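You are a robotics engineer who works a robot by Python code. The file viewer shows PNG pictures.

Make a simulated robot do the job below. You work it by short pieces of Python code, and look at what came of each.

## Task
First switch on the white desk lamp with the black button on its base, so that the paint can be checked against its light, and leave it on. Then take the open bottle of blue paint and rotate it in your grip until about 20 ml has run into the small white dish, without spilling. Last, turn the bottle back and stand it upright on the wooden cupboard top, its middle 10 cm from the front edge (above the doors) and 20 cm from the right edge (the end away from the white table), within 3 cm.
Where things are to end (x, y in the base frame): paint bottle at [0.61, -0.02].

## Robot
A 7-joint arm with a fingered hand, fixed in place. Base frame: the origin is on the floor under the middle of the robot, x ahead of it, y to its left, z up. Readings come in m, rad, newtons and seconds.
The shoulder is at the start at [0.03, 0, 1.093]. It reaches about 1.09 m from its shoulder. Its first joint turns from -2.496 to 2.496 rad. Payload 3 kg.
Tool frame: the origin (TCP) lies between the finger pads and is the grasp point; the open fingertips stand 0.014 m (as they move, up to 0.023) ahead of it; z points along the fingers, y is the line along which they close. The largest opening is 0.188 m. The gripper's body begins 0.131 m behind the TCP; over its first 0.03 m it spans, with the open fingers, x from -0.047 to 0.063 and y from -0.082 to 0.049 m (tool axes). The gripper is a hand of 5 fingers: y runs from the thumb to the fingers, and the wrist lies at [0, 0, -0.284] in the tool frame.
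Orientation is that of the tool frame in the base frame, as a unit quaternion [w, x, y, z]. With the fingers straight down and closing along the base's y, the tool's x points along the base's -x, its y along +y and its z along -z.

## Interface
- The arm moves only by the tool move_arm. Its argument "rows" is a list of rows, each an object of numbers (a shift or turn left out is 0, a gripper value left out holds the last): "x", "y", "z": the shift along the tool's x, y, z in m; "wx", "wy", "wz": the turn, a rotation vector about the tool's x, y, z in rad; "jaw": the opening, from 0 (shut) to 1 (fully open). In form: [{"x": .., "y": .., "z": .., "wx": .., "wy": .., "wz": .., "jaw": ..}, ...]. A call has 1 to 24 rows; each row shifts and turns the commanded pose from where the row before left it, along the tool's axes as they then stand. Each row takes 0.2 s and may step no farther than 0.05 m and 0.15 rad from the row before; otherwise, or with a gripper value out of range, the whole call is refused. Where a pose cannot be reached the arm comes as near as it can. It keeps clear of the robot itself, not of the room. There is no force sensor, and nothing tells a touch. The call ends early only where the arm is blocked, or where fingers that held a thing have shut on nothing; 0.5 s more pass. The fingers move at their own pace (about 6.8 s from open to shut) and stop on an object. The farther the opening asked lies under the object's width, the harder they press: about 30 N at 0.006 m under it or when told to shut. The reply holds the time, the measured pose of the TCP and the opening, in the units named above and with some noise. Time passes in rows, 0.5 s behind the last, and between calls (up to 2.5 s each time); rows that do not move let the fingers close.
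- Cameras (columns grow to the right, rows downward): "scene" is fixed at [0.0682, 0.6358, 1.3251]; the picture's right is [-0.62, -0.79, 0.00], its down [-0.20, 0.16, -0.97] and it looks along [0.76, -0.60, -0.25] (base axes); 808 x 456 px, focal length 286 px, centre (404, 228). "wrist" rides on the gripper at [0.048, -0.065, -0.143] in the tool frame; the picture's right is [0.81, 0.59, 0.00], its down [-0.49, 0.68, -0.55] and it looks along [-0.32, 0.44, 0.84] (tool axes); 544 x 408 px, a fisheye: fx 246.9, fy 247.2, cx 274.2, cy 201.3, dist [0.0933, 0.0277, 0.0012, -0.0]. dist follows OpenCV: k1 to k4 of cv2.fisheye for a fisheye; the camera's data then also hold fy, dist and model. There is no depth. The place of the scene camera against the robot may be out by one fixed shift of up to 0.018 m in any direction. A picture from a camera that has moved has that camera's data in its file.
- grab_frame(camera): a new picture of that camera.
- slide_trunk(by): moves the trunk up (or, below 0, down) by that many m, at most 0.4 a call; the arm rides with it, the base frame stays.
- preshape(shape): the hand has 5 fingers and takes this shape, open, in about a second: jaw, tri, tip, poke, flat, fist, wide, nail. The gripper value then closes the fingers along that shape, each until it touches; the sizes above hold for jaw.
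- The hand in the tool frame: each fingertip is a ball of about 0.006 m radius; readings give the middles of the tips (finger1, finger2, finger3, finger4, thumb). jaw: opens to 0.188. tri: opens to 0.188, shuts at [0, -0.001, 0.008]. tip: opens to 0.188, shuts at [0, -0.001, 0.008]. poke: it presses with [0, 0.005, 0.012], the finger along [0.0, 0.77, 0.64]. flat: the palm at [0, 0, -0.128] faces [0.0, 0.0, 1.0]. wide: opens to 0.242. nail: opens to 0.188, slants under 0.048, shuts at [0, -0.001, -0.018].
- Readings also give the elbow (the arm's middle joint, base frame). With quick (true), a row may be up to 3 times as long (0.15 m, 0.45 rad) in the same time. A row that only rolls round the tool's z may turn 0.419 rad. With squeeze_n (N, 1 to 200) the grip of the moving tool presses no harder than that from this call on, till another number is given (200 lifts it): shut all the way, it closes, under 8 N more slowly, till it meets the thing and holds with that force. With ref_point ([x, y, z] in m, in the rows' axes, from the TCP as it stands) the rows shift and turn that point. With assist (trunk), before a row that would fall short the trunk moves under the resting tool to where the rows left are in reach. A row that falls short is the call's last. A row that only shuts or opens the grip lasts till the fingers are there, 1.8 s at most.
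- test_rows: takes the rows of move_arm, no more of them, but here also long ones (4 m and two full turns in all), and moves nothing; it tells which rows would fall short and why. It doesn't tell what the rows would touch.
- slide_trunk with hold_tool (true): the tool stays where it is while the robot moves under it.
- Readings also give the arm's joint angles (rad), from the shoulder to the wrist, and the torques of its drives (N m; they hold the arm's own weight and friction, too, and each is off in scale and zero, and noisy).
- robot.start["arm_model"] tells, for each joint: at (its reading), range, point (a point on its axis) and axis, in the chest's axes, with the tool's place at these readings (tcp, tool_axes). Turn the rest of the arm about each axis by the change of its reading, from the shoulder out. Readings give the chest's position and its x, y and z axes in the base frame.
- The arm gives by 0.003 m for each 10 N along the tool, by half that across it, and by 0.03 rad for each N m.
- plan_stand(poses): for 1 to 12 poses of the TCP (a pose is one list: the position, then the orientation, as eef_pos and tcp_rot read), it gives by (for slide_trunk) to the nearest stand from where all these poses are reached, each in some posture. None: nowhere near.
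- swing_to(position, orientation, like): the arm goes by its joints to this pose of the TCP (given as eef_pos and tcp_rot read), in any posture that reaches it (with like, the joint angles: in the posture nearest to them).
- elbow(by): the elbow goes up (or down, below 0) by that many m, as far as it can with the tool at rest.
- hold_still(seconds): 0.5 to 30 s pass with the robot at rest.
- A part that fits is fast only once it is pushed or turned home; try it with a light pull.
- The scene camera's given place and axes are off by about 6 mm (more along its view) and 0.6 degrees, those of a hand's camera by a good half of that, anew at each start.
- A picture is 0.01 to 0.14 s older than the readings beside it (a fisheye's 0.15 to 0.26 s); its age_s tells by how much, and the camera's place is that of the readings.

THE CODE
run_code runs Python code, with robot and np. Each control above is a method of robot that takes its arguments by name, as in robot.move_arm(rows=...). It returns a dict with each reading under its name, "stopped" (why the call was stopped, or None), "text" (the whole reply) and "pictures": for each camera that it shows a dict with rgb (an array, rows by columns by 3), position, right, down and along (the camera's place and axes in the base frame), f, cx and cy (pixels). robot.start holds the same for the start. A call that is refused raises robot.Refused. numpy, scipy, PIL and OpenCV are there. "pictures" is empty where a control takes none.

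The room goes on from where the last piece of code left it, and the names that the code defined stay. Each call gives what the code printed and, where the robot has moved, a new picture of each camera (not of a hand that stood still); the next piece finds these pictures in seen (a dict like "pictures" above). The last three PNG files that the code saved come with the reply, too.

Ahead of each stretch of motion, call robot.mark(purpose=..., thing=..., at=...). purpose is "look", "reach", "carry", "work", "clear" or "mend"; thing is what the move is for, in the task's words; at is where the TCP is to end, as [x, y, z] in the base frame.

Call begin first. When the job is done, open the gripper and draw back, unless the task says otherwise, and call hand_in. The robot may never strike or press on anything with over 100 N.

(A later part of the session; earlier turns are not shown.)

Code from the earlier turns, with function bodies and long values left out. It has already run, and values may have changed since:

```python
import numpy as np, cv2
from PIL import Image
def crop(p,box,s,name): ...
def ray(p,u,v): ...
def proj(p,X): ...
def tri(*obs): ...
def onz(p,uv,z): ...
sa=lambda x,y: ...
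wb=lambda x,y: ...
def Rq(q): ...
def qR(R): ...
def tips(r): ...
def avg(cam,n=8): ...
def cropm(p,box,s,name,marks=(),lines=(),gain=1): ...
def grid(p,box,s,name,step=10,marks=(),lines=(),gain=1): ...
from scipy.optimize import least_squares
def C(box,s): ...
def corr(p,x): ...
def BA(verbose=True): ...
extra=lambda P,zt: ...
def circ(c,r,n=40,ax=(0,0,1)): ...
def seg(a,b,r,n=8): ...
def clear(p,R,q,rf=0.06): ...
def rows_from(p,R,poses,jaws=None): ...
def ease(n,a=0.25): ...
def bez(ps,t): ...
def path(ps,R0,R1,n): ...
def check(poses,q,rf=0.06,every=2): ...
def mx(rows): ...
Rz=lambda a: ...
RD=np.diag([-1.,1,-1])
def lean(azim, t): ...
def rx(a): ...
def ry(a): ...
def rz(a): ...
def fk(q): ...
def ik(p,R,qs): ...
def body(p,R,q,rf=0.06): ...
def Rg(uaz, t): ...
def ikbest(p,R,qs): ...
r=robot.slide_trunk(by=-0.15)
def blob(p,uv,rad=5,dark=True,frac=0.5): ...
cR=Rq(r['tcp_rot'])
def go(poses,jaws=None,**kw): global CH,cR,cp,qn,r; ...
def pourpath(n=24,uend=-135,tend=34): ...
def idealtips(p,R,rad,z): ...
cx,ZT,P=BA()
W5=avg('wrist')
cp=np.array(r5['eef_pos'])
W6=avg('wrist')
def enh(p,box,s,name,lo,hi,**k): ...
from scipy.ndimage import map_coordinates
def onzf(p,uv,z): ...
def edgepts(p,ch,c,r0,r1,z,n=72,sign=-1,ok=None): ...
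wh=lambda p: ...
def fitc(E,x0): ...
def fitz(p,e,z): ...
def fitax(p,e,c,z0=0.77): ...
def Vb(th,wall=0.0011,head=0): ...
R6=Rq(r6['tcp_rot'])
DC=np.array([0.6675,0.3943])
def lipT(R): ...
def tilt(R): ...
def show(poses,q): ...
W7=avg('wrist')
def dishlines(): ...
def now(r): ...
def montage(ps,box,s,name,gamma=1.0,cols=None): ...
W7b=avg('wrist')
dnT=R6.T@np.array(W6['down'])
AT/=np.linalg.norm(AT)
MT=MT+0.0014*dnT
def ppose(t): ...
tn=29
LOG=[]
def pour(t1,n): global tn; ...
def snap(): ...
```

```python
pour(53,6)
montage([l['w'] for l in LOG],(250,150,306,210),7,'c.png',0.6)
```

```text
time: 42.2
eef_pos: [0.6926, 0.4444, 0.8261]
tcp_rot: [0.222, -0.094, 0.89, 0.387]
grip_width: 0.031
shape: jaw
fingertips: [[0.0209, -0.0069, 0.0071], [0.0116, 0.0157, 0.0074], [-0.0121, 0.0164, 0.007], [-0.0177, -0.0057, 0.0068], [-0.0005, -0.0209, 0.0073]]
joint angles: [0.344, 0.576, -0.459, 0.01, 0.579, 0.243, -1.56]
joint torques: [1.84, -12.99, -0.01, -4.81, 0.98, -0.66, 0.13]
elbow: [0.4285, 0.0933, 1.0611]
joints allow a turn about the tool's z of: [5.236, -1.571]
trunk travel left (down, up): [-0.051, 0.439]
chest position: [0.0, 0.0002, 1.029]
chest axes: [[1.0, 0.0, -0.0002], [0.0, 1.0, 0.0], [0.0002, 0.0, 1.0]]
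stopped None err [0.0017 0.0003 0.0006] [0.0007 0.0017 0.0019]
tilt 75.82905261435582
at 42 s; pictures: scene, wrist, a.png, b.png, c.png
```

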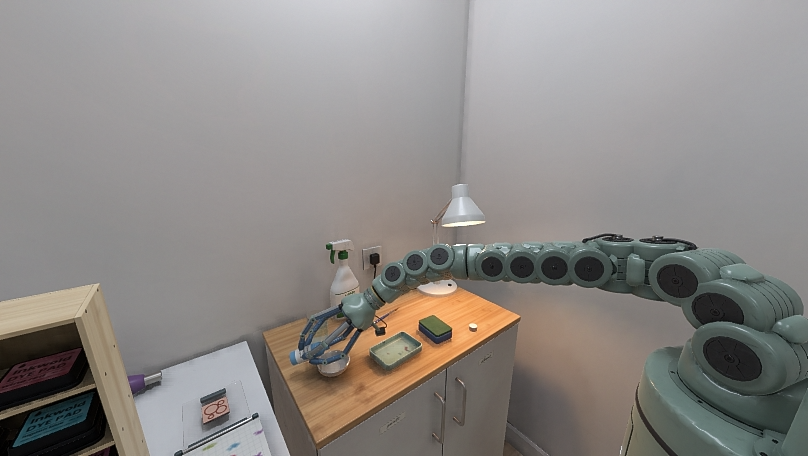

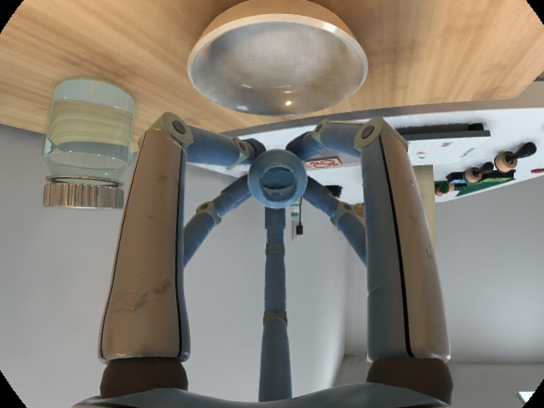

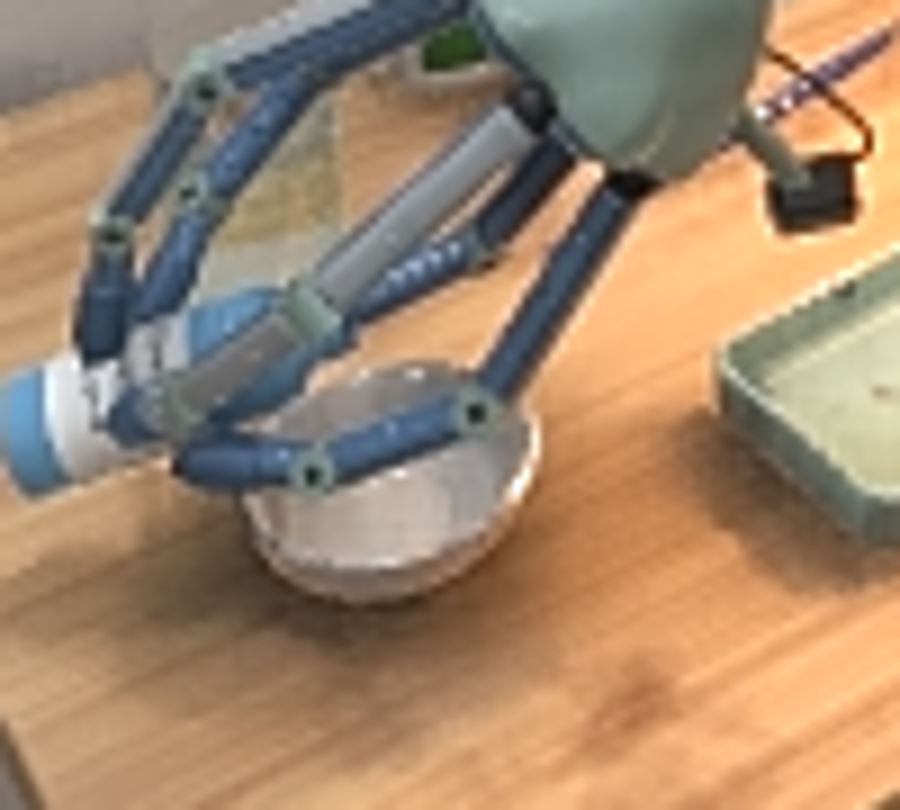

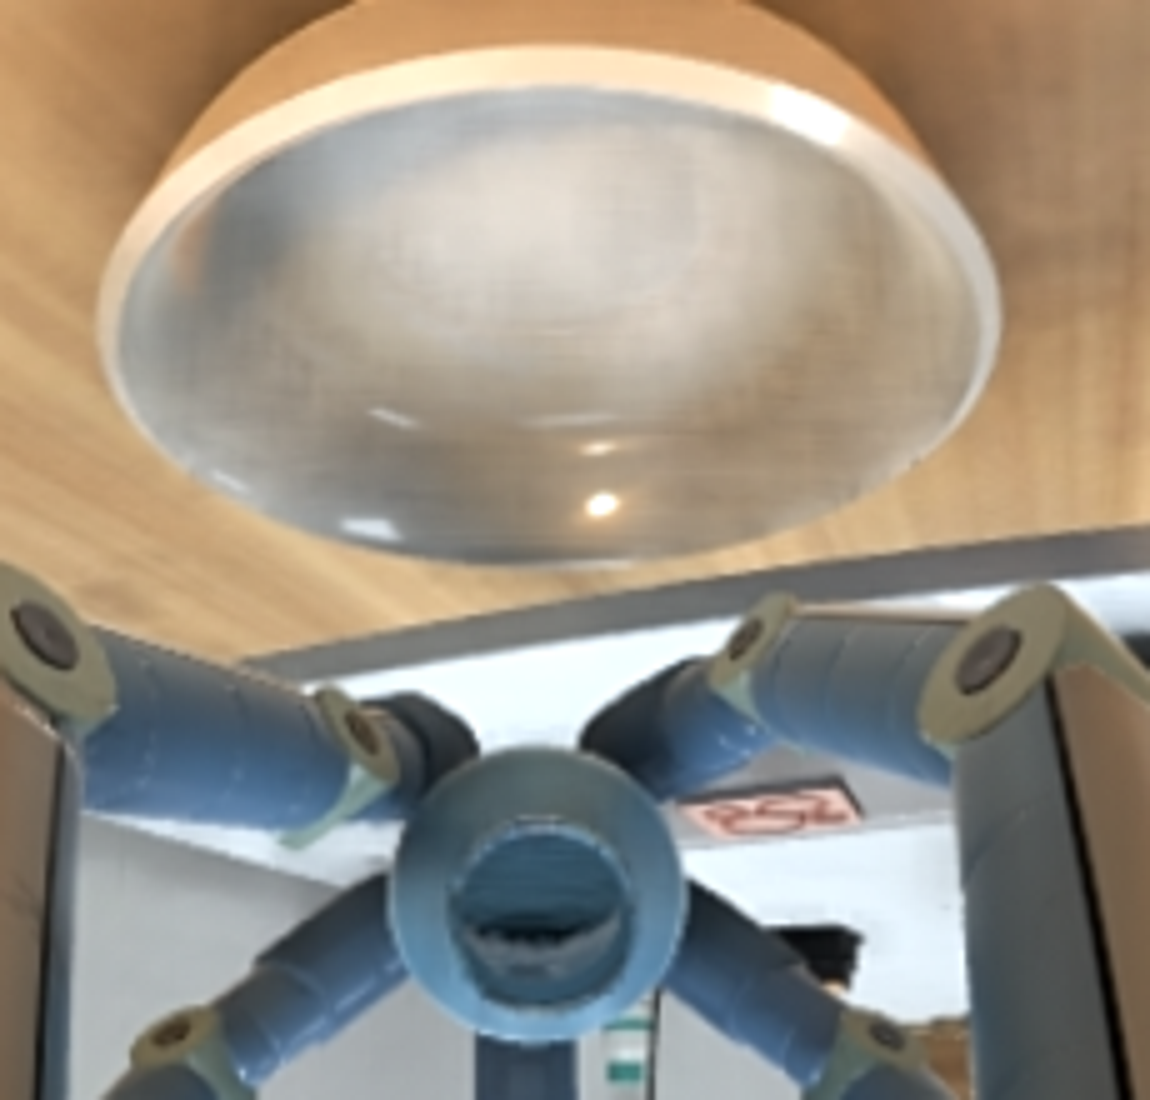

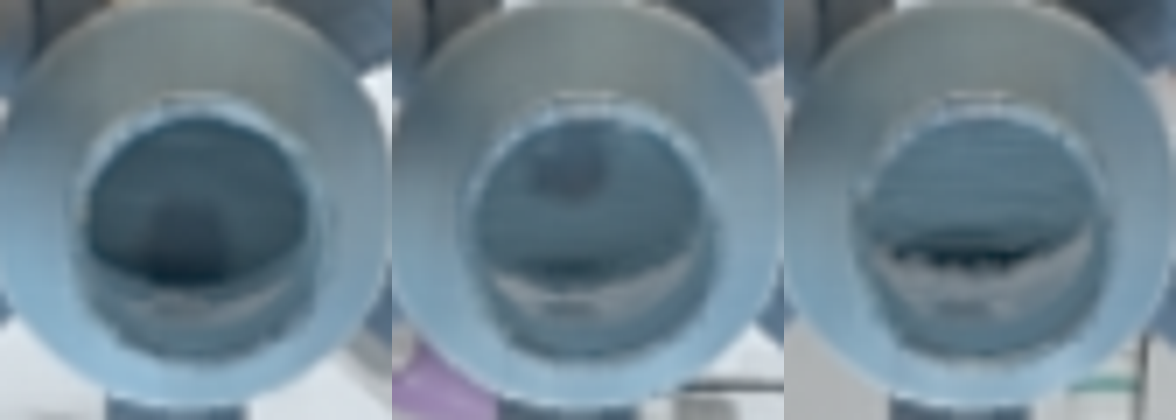

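```python
Wq=avg('wrist',3)
def blue(w):
    a=w['rgb'][10:125,180:380];return int(((a[...,2]-a[...,0])>35).sum())
print(blue(Wq),blue(LOG[-1]['w']))
if blue(Wq)<100: pour(57,5)
else: snap()
montage([l['w'] for l in LOG[-3:]],(250,150,306,210),7,'c.png',0.6)
```

```text
0 0
time: 45.8
eef_pos: [0.6913, 0.4431, 0.8261]
tcp_rot: [0.239, -0.092, 0.875, 0.411]
grip_width: 0.031
shape: jaw
fingertips: [[0.0209, -0.0069, 0.0071], [0.0116, 0.0157, 0.0074], [-0.0121, 0.0164, 0.007], [-0.0177, -0.0057, 0.0068], [-0.0005, -0.0209, 0.0073]]
joint angles: [0.414, 0.583, -0.492, 0.019, 0.672, 0.218, -1.667]
joint torques: [1.03, -11.48, -0.42, -3.82, 0.97, -0.53, -0.01]
elbow: [0.4275, 0.0764, 1.0479]
joints allow a turn about the tool's z of: [5.411, -1.396]
trunk travel left (down, up): [-0.051, 0.439]
chest position: [-0.0, -0.0006, 1.0261]
chest axes: [[1.0, 0.0, -0.0001], [0.0, 1.0, 0.0], [0.0001, 0.0, 1.0]]
stopped None err [ 0.0005 -0.0009 -0.0003] [-0.0047 -0.0008 -0.0014]
tilt 79.60853743021224
at 46 s; pictures: scene, wrist, a.png, b.png, c.png
```

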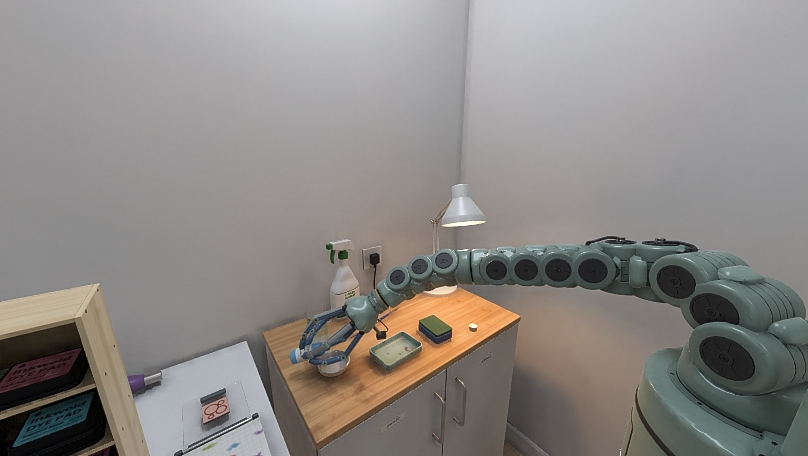

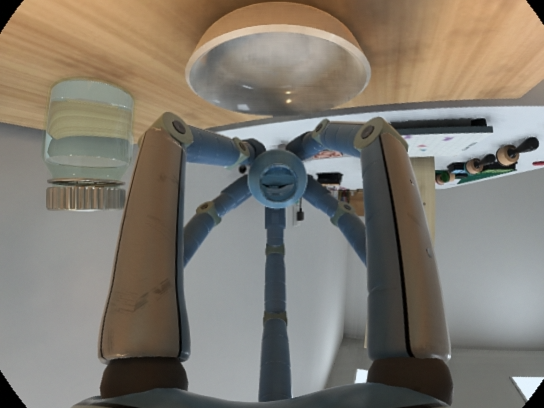

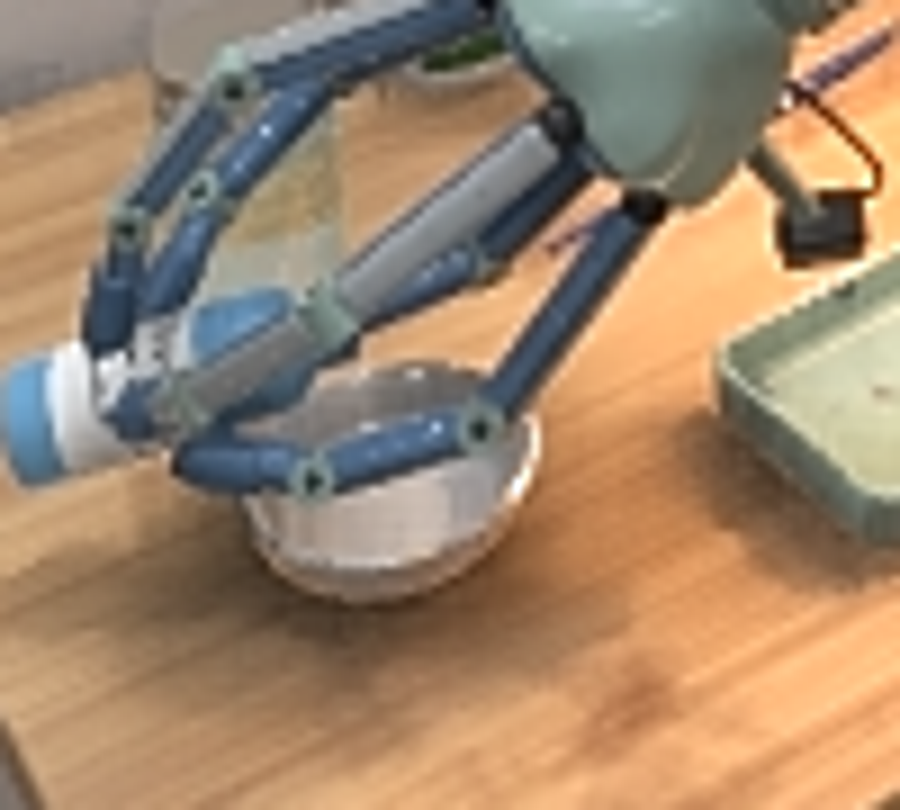

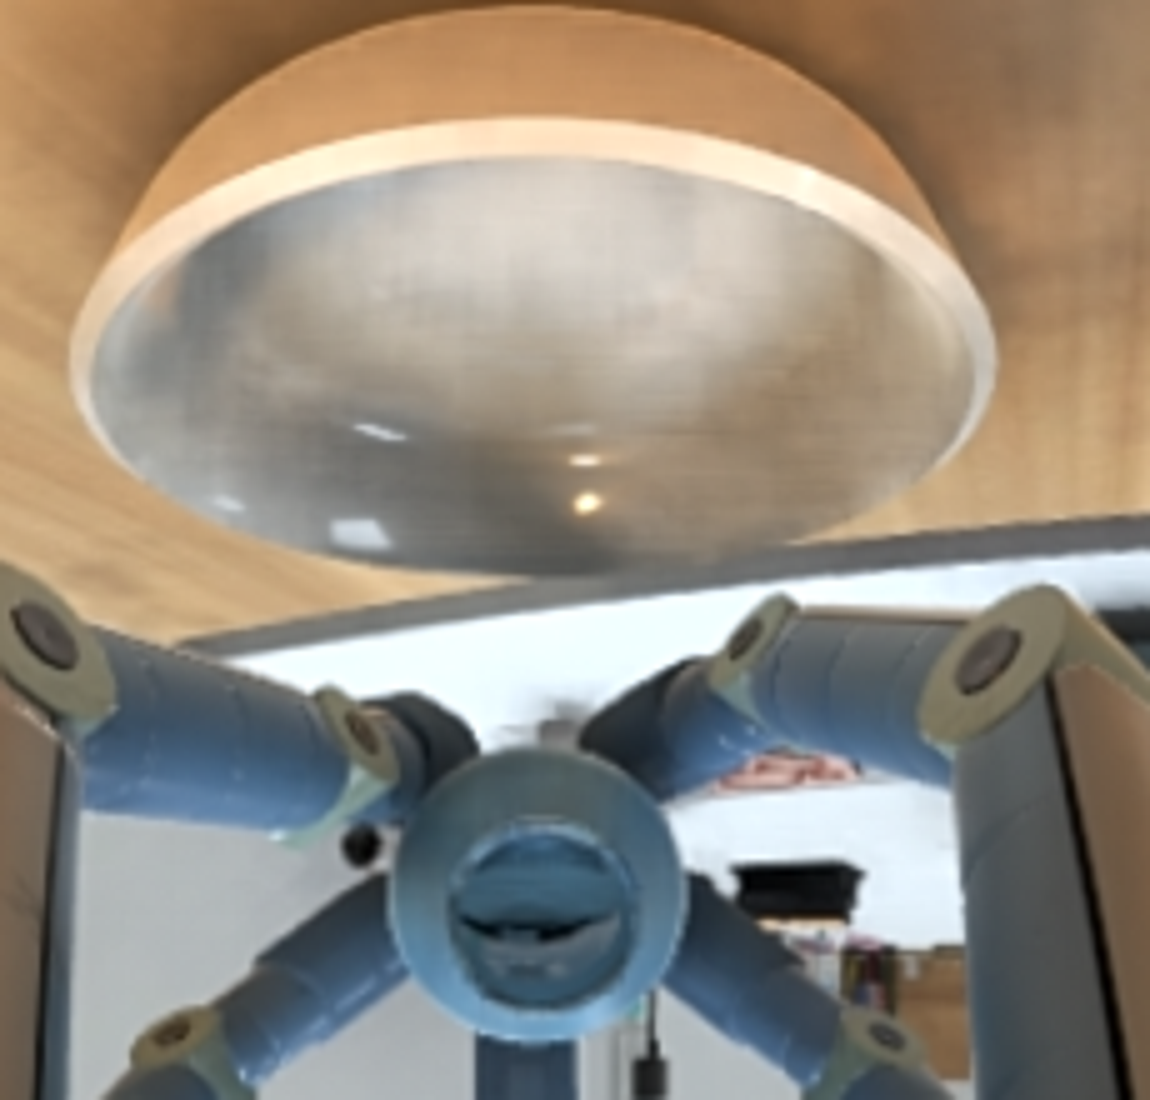

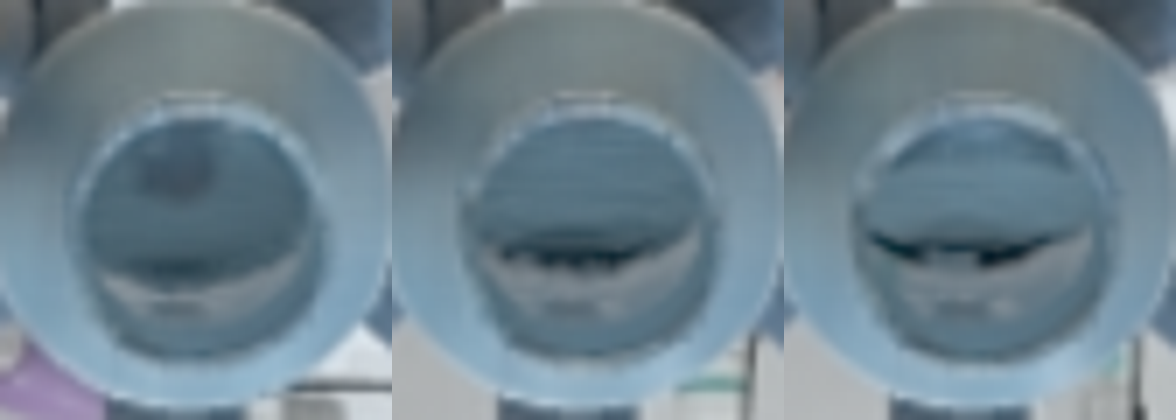

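```python
def ppose(t):
    az=np.interp(t,[29,46],[-146,-114]);u=np.interp(t,[29,40],[-100,-114])
    R=lean(az,t)@Rz(u+126)@RD;th=tilt(R)
    z=np.interp(th,[44,48,63,73,80,99],[0.856,0.851,0.835,0.827,0.8228,0.8228]);off=np.interp(th,[45,51,61],[0.008,0.0,-0.008])
    h=R@AT;h[2]=0;h/=np.linalg.norm(h)
    p=np.r_[DC,z]+off*h-lipT(R)
    cz=(p+R@[0.05,-0.068,-0.15])[2];p[2]+=max(0,0.824-cz)
    return p,R
Wq=avg('wrist',3);print(blue(Wq))
if blue(Wq)<100: pour(62,6)
else: snap()
montage([LOG[-2]['w'],Wq,LOG[-1]['w']],(250,150,306,210),7,'c.png',0.6)
```

```text
0
time: 49.5
eef_pos: [0.6906, 0.4432, 0.8305]
tcp_rot: [0.256, -0.089, 0.853, 0.447]
grip_width: 0.031
shape: jaw
fingertips: [[0.0209, -0.0069, 0.0071], [0.0116, 0.0157, 0.0074], [-0.0121, 0.0164, 0.007], [-0.0177, -0.0057, 0.0068], [-0.0005, -0.0209, 0.0073]]
joint angles: [0.468, 0.593, -0.511, 0.037, 0.866, 0.192, -1.881]
joint torques: [2.11, -10.86, -1.1, -4.09, 1.04, -0.35, 0.12]
elbow: [0.4231, 0.0672, 1.0411]
joints allow a turn about the tool's z of: [5.76, -1.222]
trunk travel left (down, up): [-0.051, 0.439]
chest position: [-0.0004, 0.0001, 1.0278]
chest axes: [[1.0, 0.0, 0.0001], [0.0, 1.0, 0.0], [-0.0001, 0.0, 1.0]]
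stopped None err [-0.     -0.0003  0.0001] [0.0012 0.0036 0.0007]
tilt 84.8131199044215
at 50 s; pictures: scene, wrist, a.png, b.png, c.png
```

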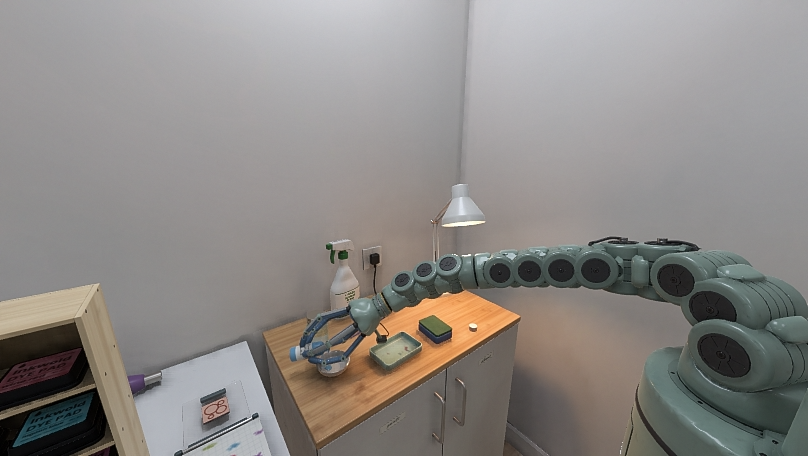

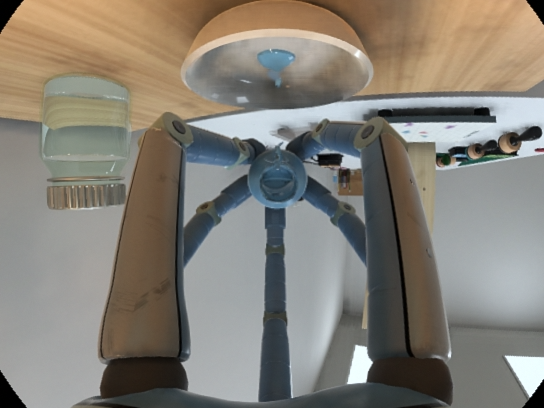

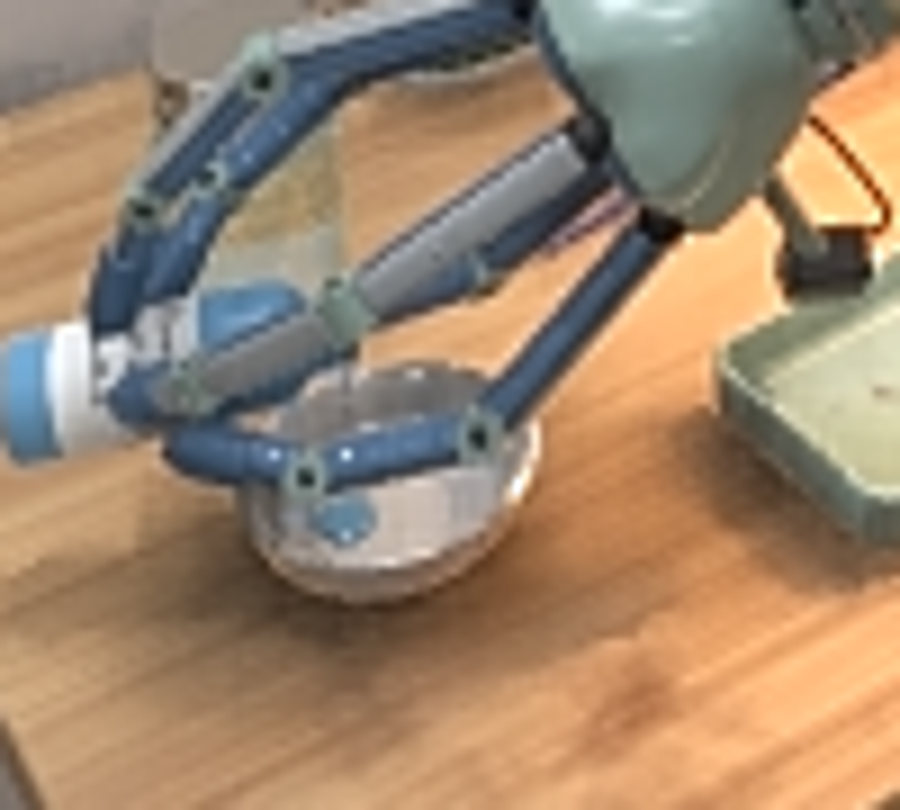

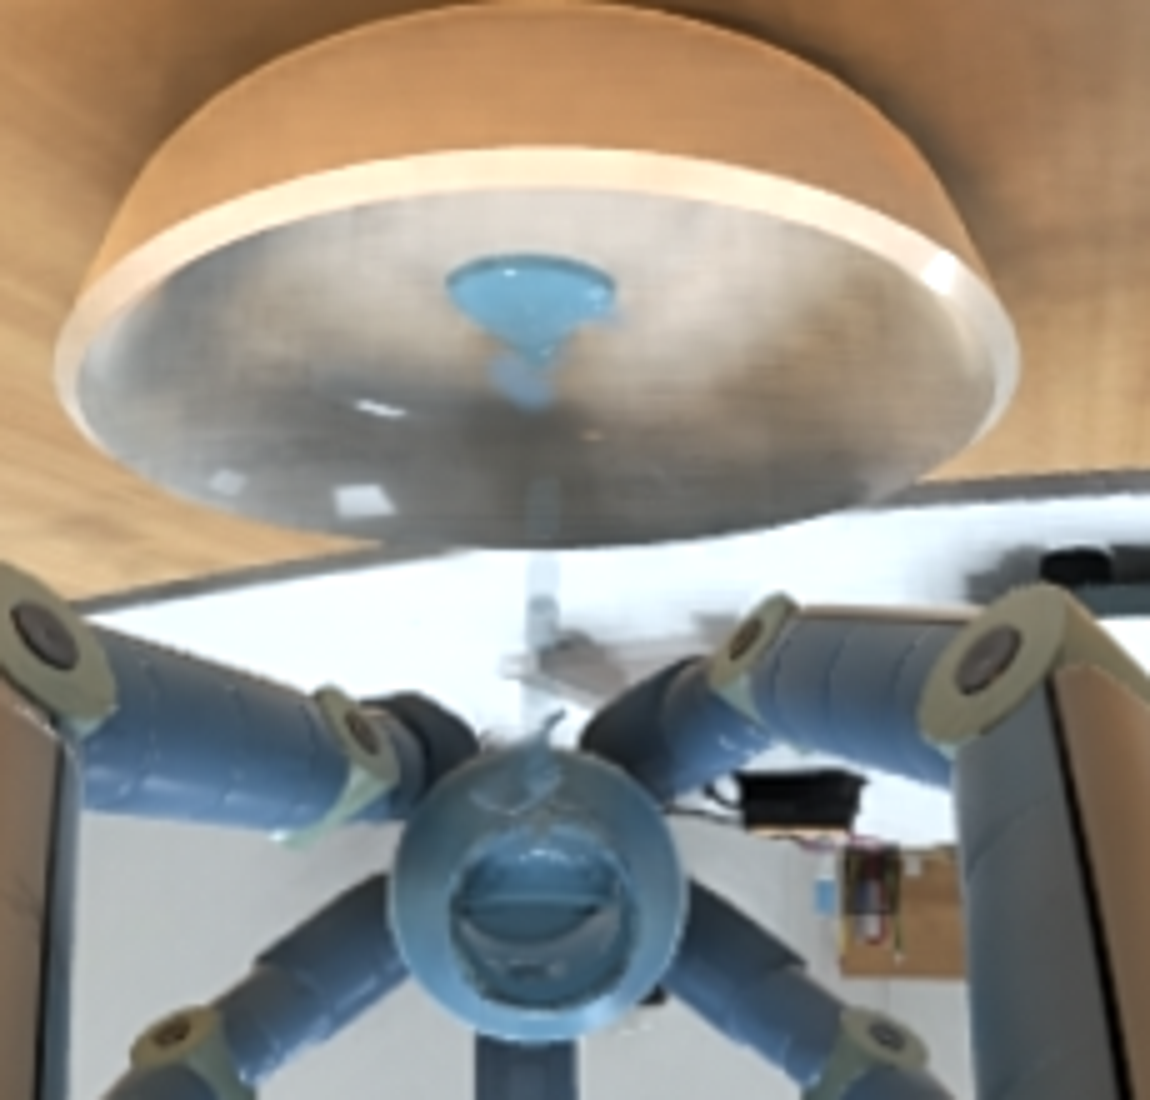

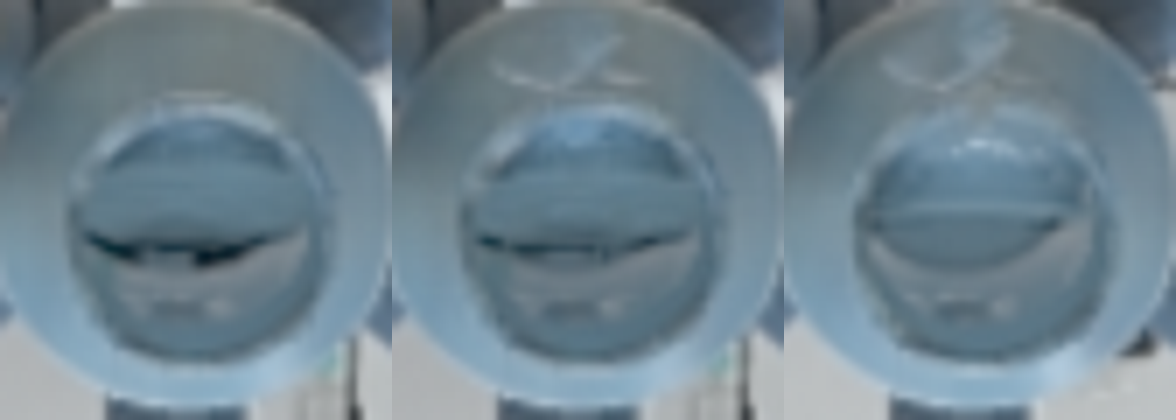

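```python
def ppose(t):
    az=np.interp(t,[29,46],[-146,-114]);u=np.interp(t,[29,40],[-100,-114])
    R=lean(az,t)@Rz(u+126)@RD;th=tilt(R)
    z=np.interp(th,[44,48,63,73,80,99],[0.856,0.851,0.835,0.827,0.8228,0.8228]);off=np.interp(t,[62,66],[-0.008,0.0])
    h=R@AT;h[2]=0;h/=np.linalg.norm(h)
    p=np.r_[DC,z]+off*h-lipT(R)
    cz=(p+R@[0.05,-0.068,-0.15])[2];p[2]+=max(0,0.824-cz)
    return p,R
Wq=avg('wrist',3);print(blue(Wq),blue(LOG[-1]['w']))
if blue(Wq)<3000: pour(66,5)
else: snap()
montage([LOG[-2]['w'],Wq,LOG[-1]['w']],(220,20,336,215),3.4,'c.png',0.8)
```

```text
1995 418
time: 53.8
eef_pos: [0.6877, 0.4373, 0.8406]
tcp_rot: [0.271, -0.087, 0.834, 0.472]
grip_width: 0.031
shape: jaw
fingertips: [[0.0209, -0.0069, 0.0071], [0.0116, 0.0157, 0.0074], [-0.0121, 0.0164, 0.007], [-0.0177, -0.0057, 0.0068], [-0.0005, -0.0209, 0.0073]]
joint angles: [0.55, 0.586, -0.548, 0.059, 1.105, 0.176, -2.112]
joint torques: [1.3, -9.64, -0.08, -3.77, 0.94, 0.1, 0.02]
elbow: [0.4164, 0.0513, 1.0384]
joints allow a turn about the tool's z of: [5.934, -1.047]
trunk travel left (down, up): [-0.051, 0.439]
chest position: [0.0003, 0.001, 1.0274]
chest axes: [[1.0, 0.0, -0.0001], [0.0, 1.0, -0.0001], [0.0001, 0.0001, 1.0]]
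stopped None err [0.0007 0.0016 0.0005] [0.0008 0.0028 0.0003]
tilt 88.80626332876535
at 54 s; pictures: scene, wrist, a.png, b.png, c.png
```

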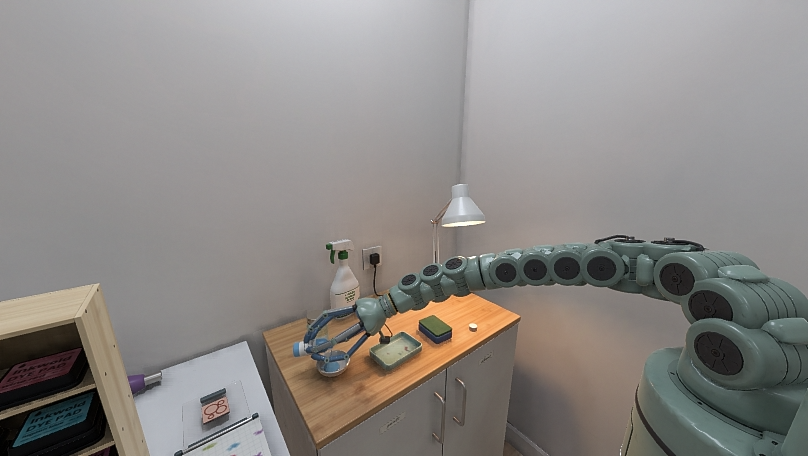

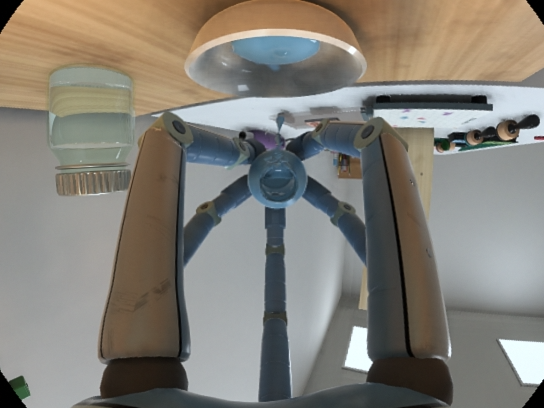

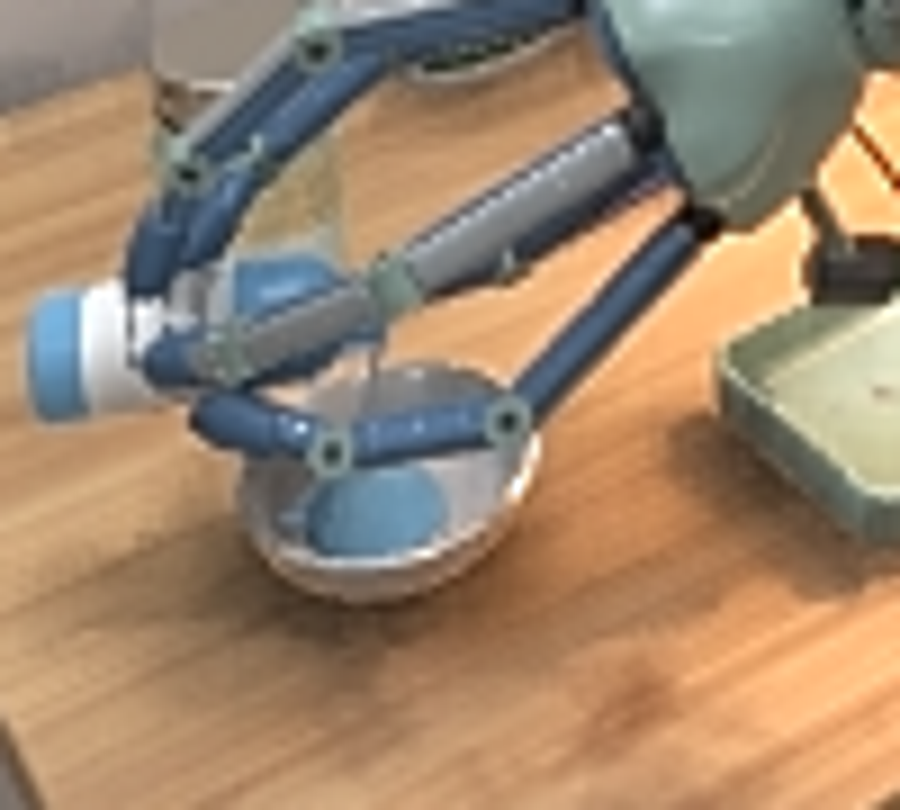

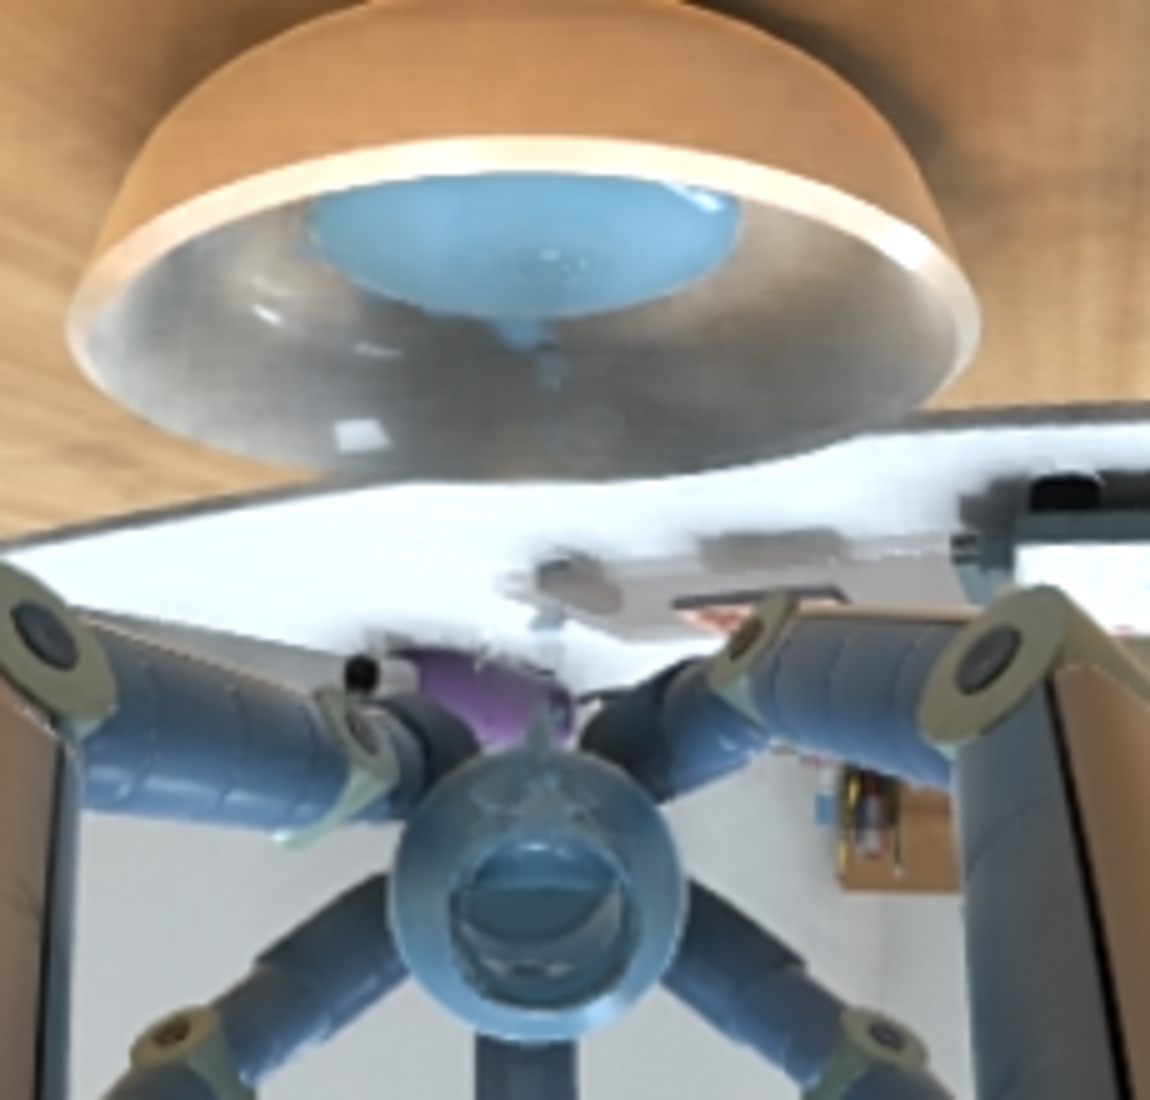

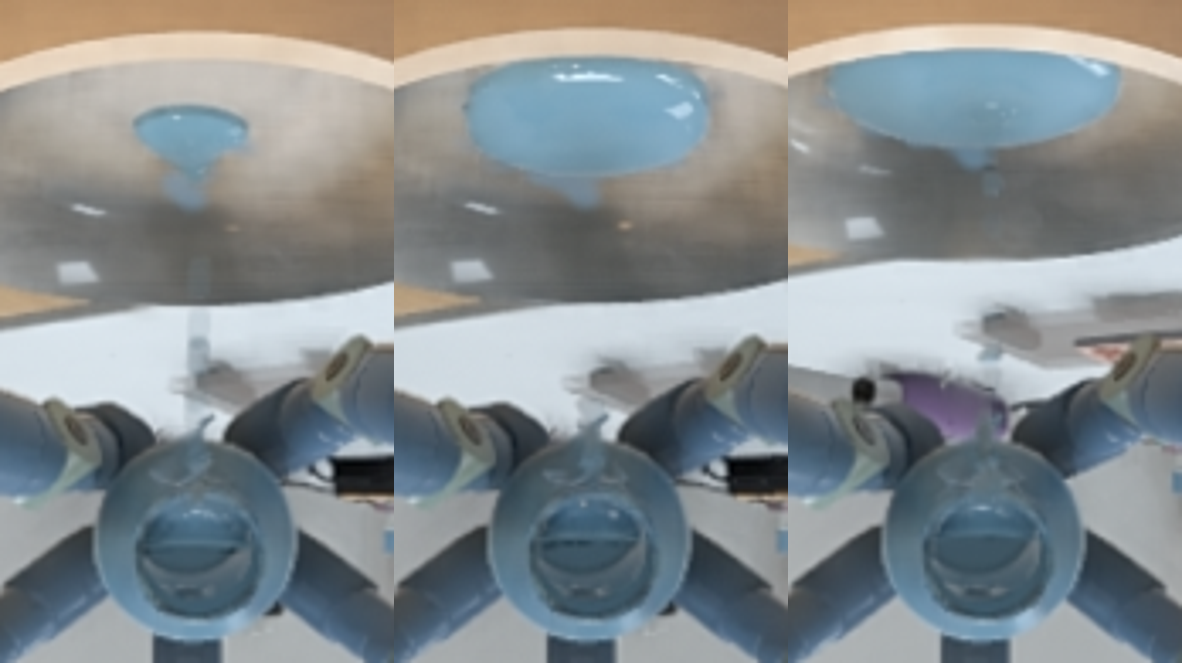

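```python
def logonly():
    w=avg('wrist',6);s=avg('scene',6);p_,R_=now(r);LOG.append(dict(t=LOG[-1]['t']+2.5,tilt=tilt(R_),w=w,s=s,r=r))
logonly()
RM,Rmin,ZR=0.0406,0.0011,0.7855
def ringd(o,d):
    # signed distance of ray to rim ring (+ outside)
    X=o+d*(ZR-o[2])/d[2];a0=np.arctan2(X[1]-DC[1],X[0]-DC[0]);sg=np.sign(np.hypot(*(X[:2]-DC))-RM)
    a=a0+np.linspace(-0.35,0.35,281);Q=np.c_[DC[0]+RM*np.cos(a),DC[1]+RM*np.sin(a),np.full_like(a,ZR)]-o
    return sg*np.linalg.norm(np.cross(Q,d),axis=1).min()
def rimfit(w):
    p=corr(w,cx);rgb=w['rgb']
    for it,win in enumerate((7,3,2)):
        ca=np.arctan2(*(p['position'][:2]-DC)[::-1]);E=[]
        for da in np.radians(np.arange(-180,180,5)):
            a=ca+da;Q=np.r_[DC+RM*np.array([np.cos(a),np.sin(a)]),ZR];tg=np.array([-np.sin(a),np.cos(a),0]);v=Q-p['position']
            nrm=np.cross(tg,v);nrm/=np.linalg.norm(nrm)
            if nrm[:2]@(Q[:2]-DC)<0:nrm=-nrm
            sg=-1 if abs(da)<np.radians(52) else 1
            if np.radians(50)<abs(da)<np.radians(64) or abs(da)>np.radians(172):continue
            u0=proj(p,Q+sg*Rmin*nrm);n2=proj(p,Q+(sg*Rmin+0.0005)*nrm)-u0;n2/=np.linalg.norm(n2)
            s=np.arange(-win,win+.01,0.1);uv=u0+s[:,None]*n2
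            V=np.array([map_coordinates(rgb[...,c],[uv[:,1],uv[:,0]],order=3) if False else map_coordinates(SP[c],[uv[:,1],uv[:,0]],order=3,prefilter=False) for c in range(3)])
            g=np.gradient(V,axis=1);g=g[0] if sg<0 else (-g[2] if abs(da)<np.radians(85) else np.linalg.norm(g,axis=0))
            i=g.argmax()
            if 1<i<len(s)-2 and g[i]>0.8:E.append((uv[i],sg))
        ds=[ray(p,*uv)[1] for uv,_ in E];o=p['position'].copy()
        sol=least_squares(lambda x:np.r_[[(ringd(o+x*1e-3,d)-sg*Rmin)*1e3 for d,(_,sg) in zip(ds,E)],x*0.03],np.zeros(3),loss='cauchy',f_scale=0.25 if it else 0.6,diff_step=None,jac='3-point')
        p['position']=o+sol.x*1e-3
    return p,E,np.median(np.abs(sol.fun))
from scipy.ndimage import spline_filter,label
def measure(w,name=None):
    global SP
    SP=[spline_filter(w['rgb'][...,c]) for c in range(3)]
    p,E,sd=rimfit(w);rgb=w['rgb'];b=(rgb[...,2]-rgb[...,0])/(rgb.sum(2)/3+10)
    sub=cv2.resize(b[:120,170:390].astype(np.float32),None,fx=4,fy=4,interpolation=cv2.INTER_CUBIC)
    m=(sub>0.22).astype(np.uint8);cs,_=cv2.findContours(m,cv2.RETR_EXTERNAL,cv2.CHAIN_APPROX_NONE);c=max(cs,key=cv2.contourArea)[::6,0]
    uv=(c+0.5)/4-0.5+[170,0];uv=np.array([u for u in uv if ringd(*ray(p,*u))<-0.0022 and abs(u[0]-276)>7])
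    (z,rr),s2=fitax(p,uv,DC,0.77)
    if name: cropm(p,(170,0,390,120),5.4,name,lines=[circ(np.r_[DC,ZR],RM,90),circ(np.r_[DC,z],rr,90)],gain=1.2)
    return dict(z=float(z),r=float(rr),sd=float(s2),rimsd=round(float(sd),2),shift=((p['position']-corr(w,cx)['position'])*1e3).round(1).tolist())
for i,nm in zip((-2,-1),('a.png','b.png')): LOG[i]['m']=measure(LOG[i]['w'],nm);print(LOG[i]['t'],LOG[i]['m'])
montage([l['s'] for l in LOG[-2:]],(305,335,365,390),9,'c.png',0.8)
```

```text
53.8 {'z': 0.77217, 'r': 0.02008, 'sd': 0.89, 'rimsd': 0.11, 'shift': [-1.5, -3.3, 0.5]}
56.3 {'z': 0.77216, 'r': 0.0226, 'sd': 0.82, 'rimsd': 0.1, 'shift': [-1.4, -3.4, -0.2]}
at 57 s; pictures: a.png, b.png, c.png
```

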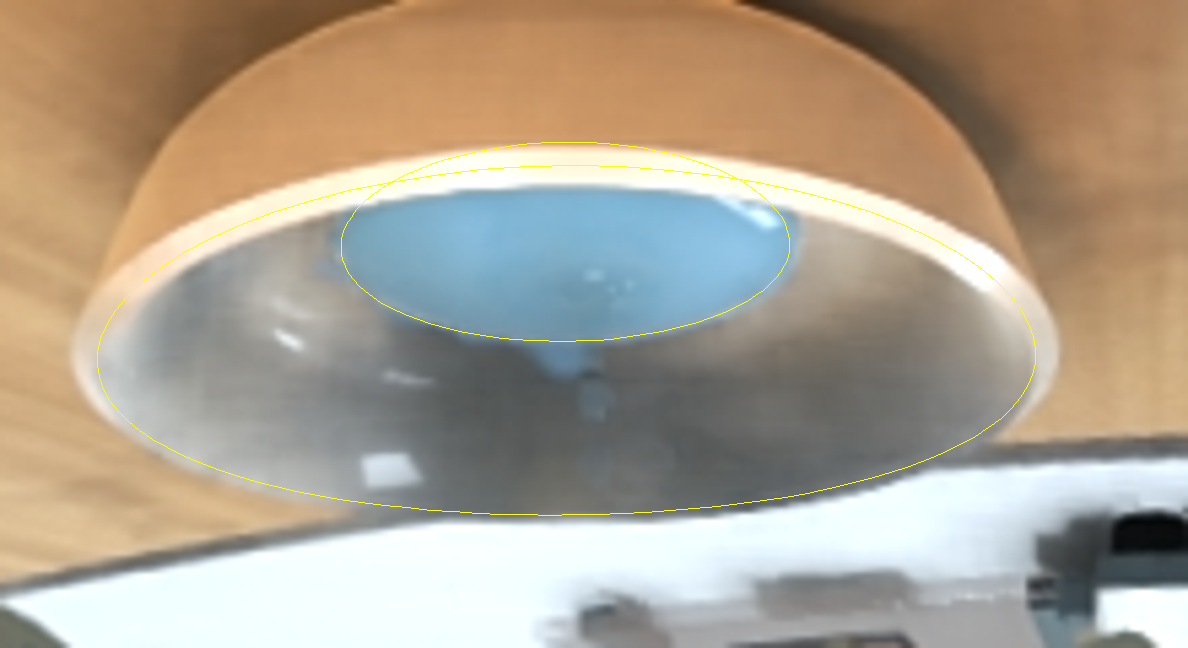

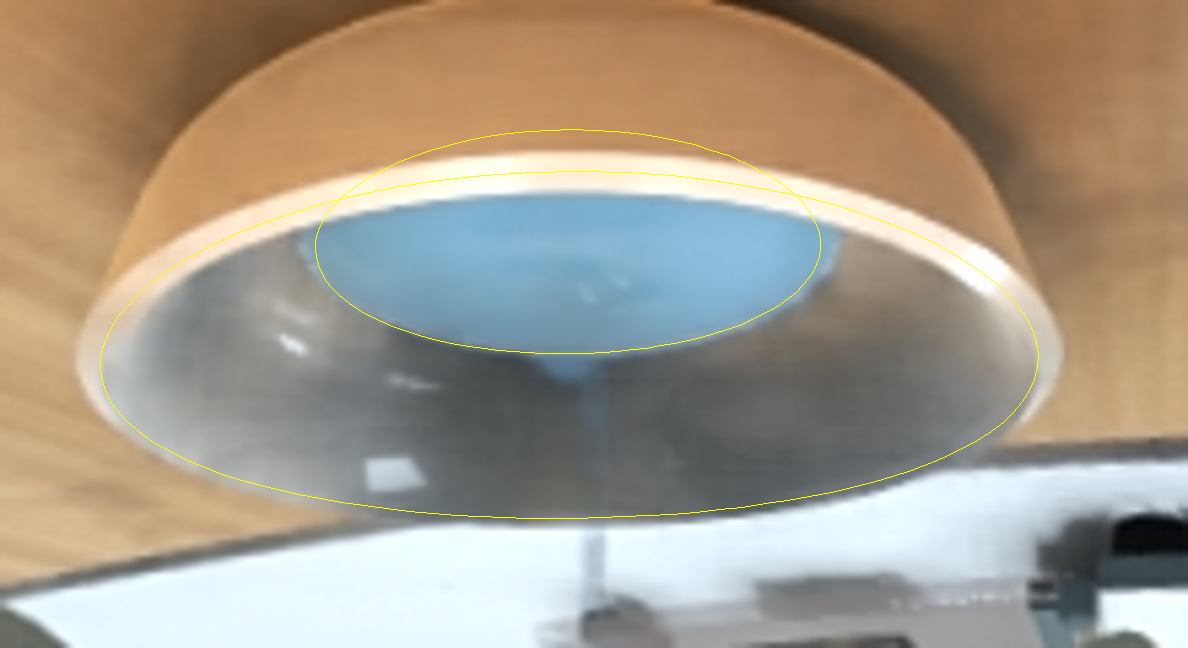

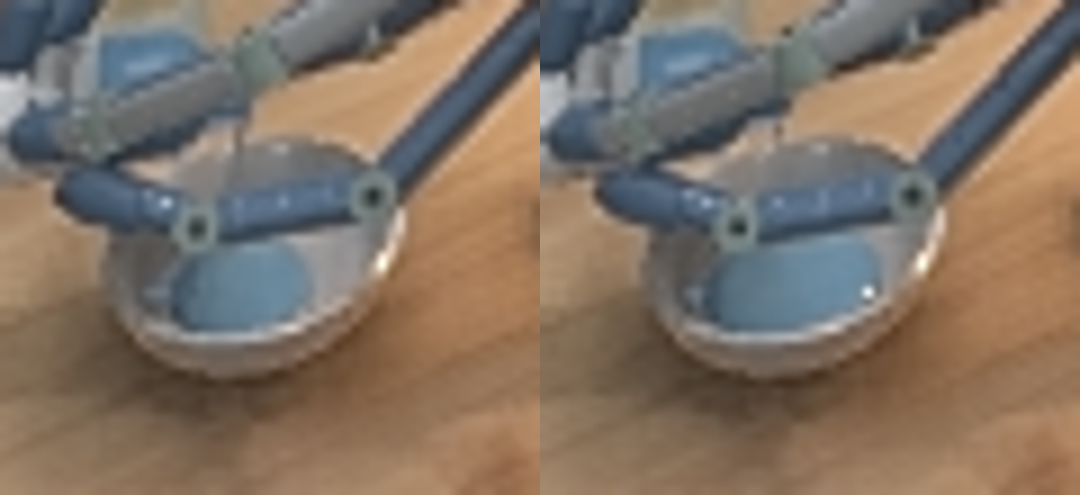

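```python
print(robot.test_rows(rows=rows_from(cp,cR,[ppose(t) for t in range(67,86,1)]))['text'])
def rep(n=2):
    LOG[-1]['m']=measure(LOG[-1]['w'],'b.png');print(LOG[-1]['t'],LOG[-1]['m'])
    montage([l['s'] for l in LOG[-2:]],(305,335,365,390),9,'a.png',0.8)
    montage([l['w'] for l in LOG[-3:]],(245,100,311,215),6,'c.png',0.7)
pour(69,4);rep()
```

```text
every row is in reach
fingertips at the last pose, as now bent (base frame): [[0.676, 0.44, 0.878], [0.671, 0.444, 0.902], [0.69, 0.438, 0.916], [0.705, 0.429, 0.901], [0.699, 0.43, 0.879]]
time: 60.5
eef_pos: [0.6876, 0.4362, 0.8499]
tcp_rot: [0.285, -0.086, 0.818, 0.492]
grip_width: 0.031
shape: jaw
fingertips: [[0.0209, -0.0069, 0.0071], [0.0116, 0.0157, 0.0074], [-0.0121, 0.0164, 0.007], [-0.0177, -0.0057, 0.0068], [-0.0005, -0.0209, 0.0073]]
joint angles: [0.571, 0.586, -0.555, 0.068, 1.278, 0.173, -2.286]
joint torques: [0.9, -9.16, -0.77, -4.07, 0.98, 0.3, 0.07]
elbow: [0.4147, 0.0458, 1.0375]
joints allow a turn about the tool's z of: [5.934, -1.047]
trunk travel left (down, up): [-0.051, 0.439]
chest position: [-0.0003, 0.0003, 1.0263]
chest axes: [[1.0, 0.0, -0.0001], [0.0, 1.0, 0.0], [0.0001, 0.0, 1.0]]
stopped None err [0.0008 0.0011 0.0009] [ 0.0044 -0.0035 -0.0009]
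tilt 92.14626046800977
60.5 {'z': 0.77407, 'r': 0.02661, 'sd': 1.35, 'rimsd': 0.09, 'shift': [-1.5, -3.2, 0.6]}
at 61 s; pictures: scene, wrist, b.png, a.png, c.png
```

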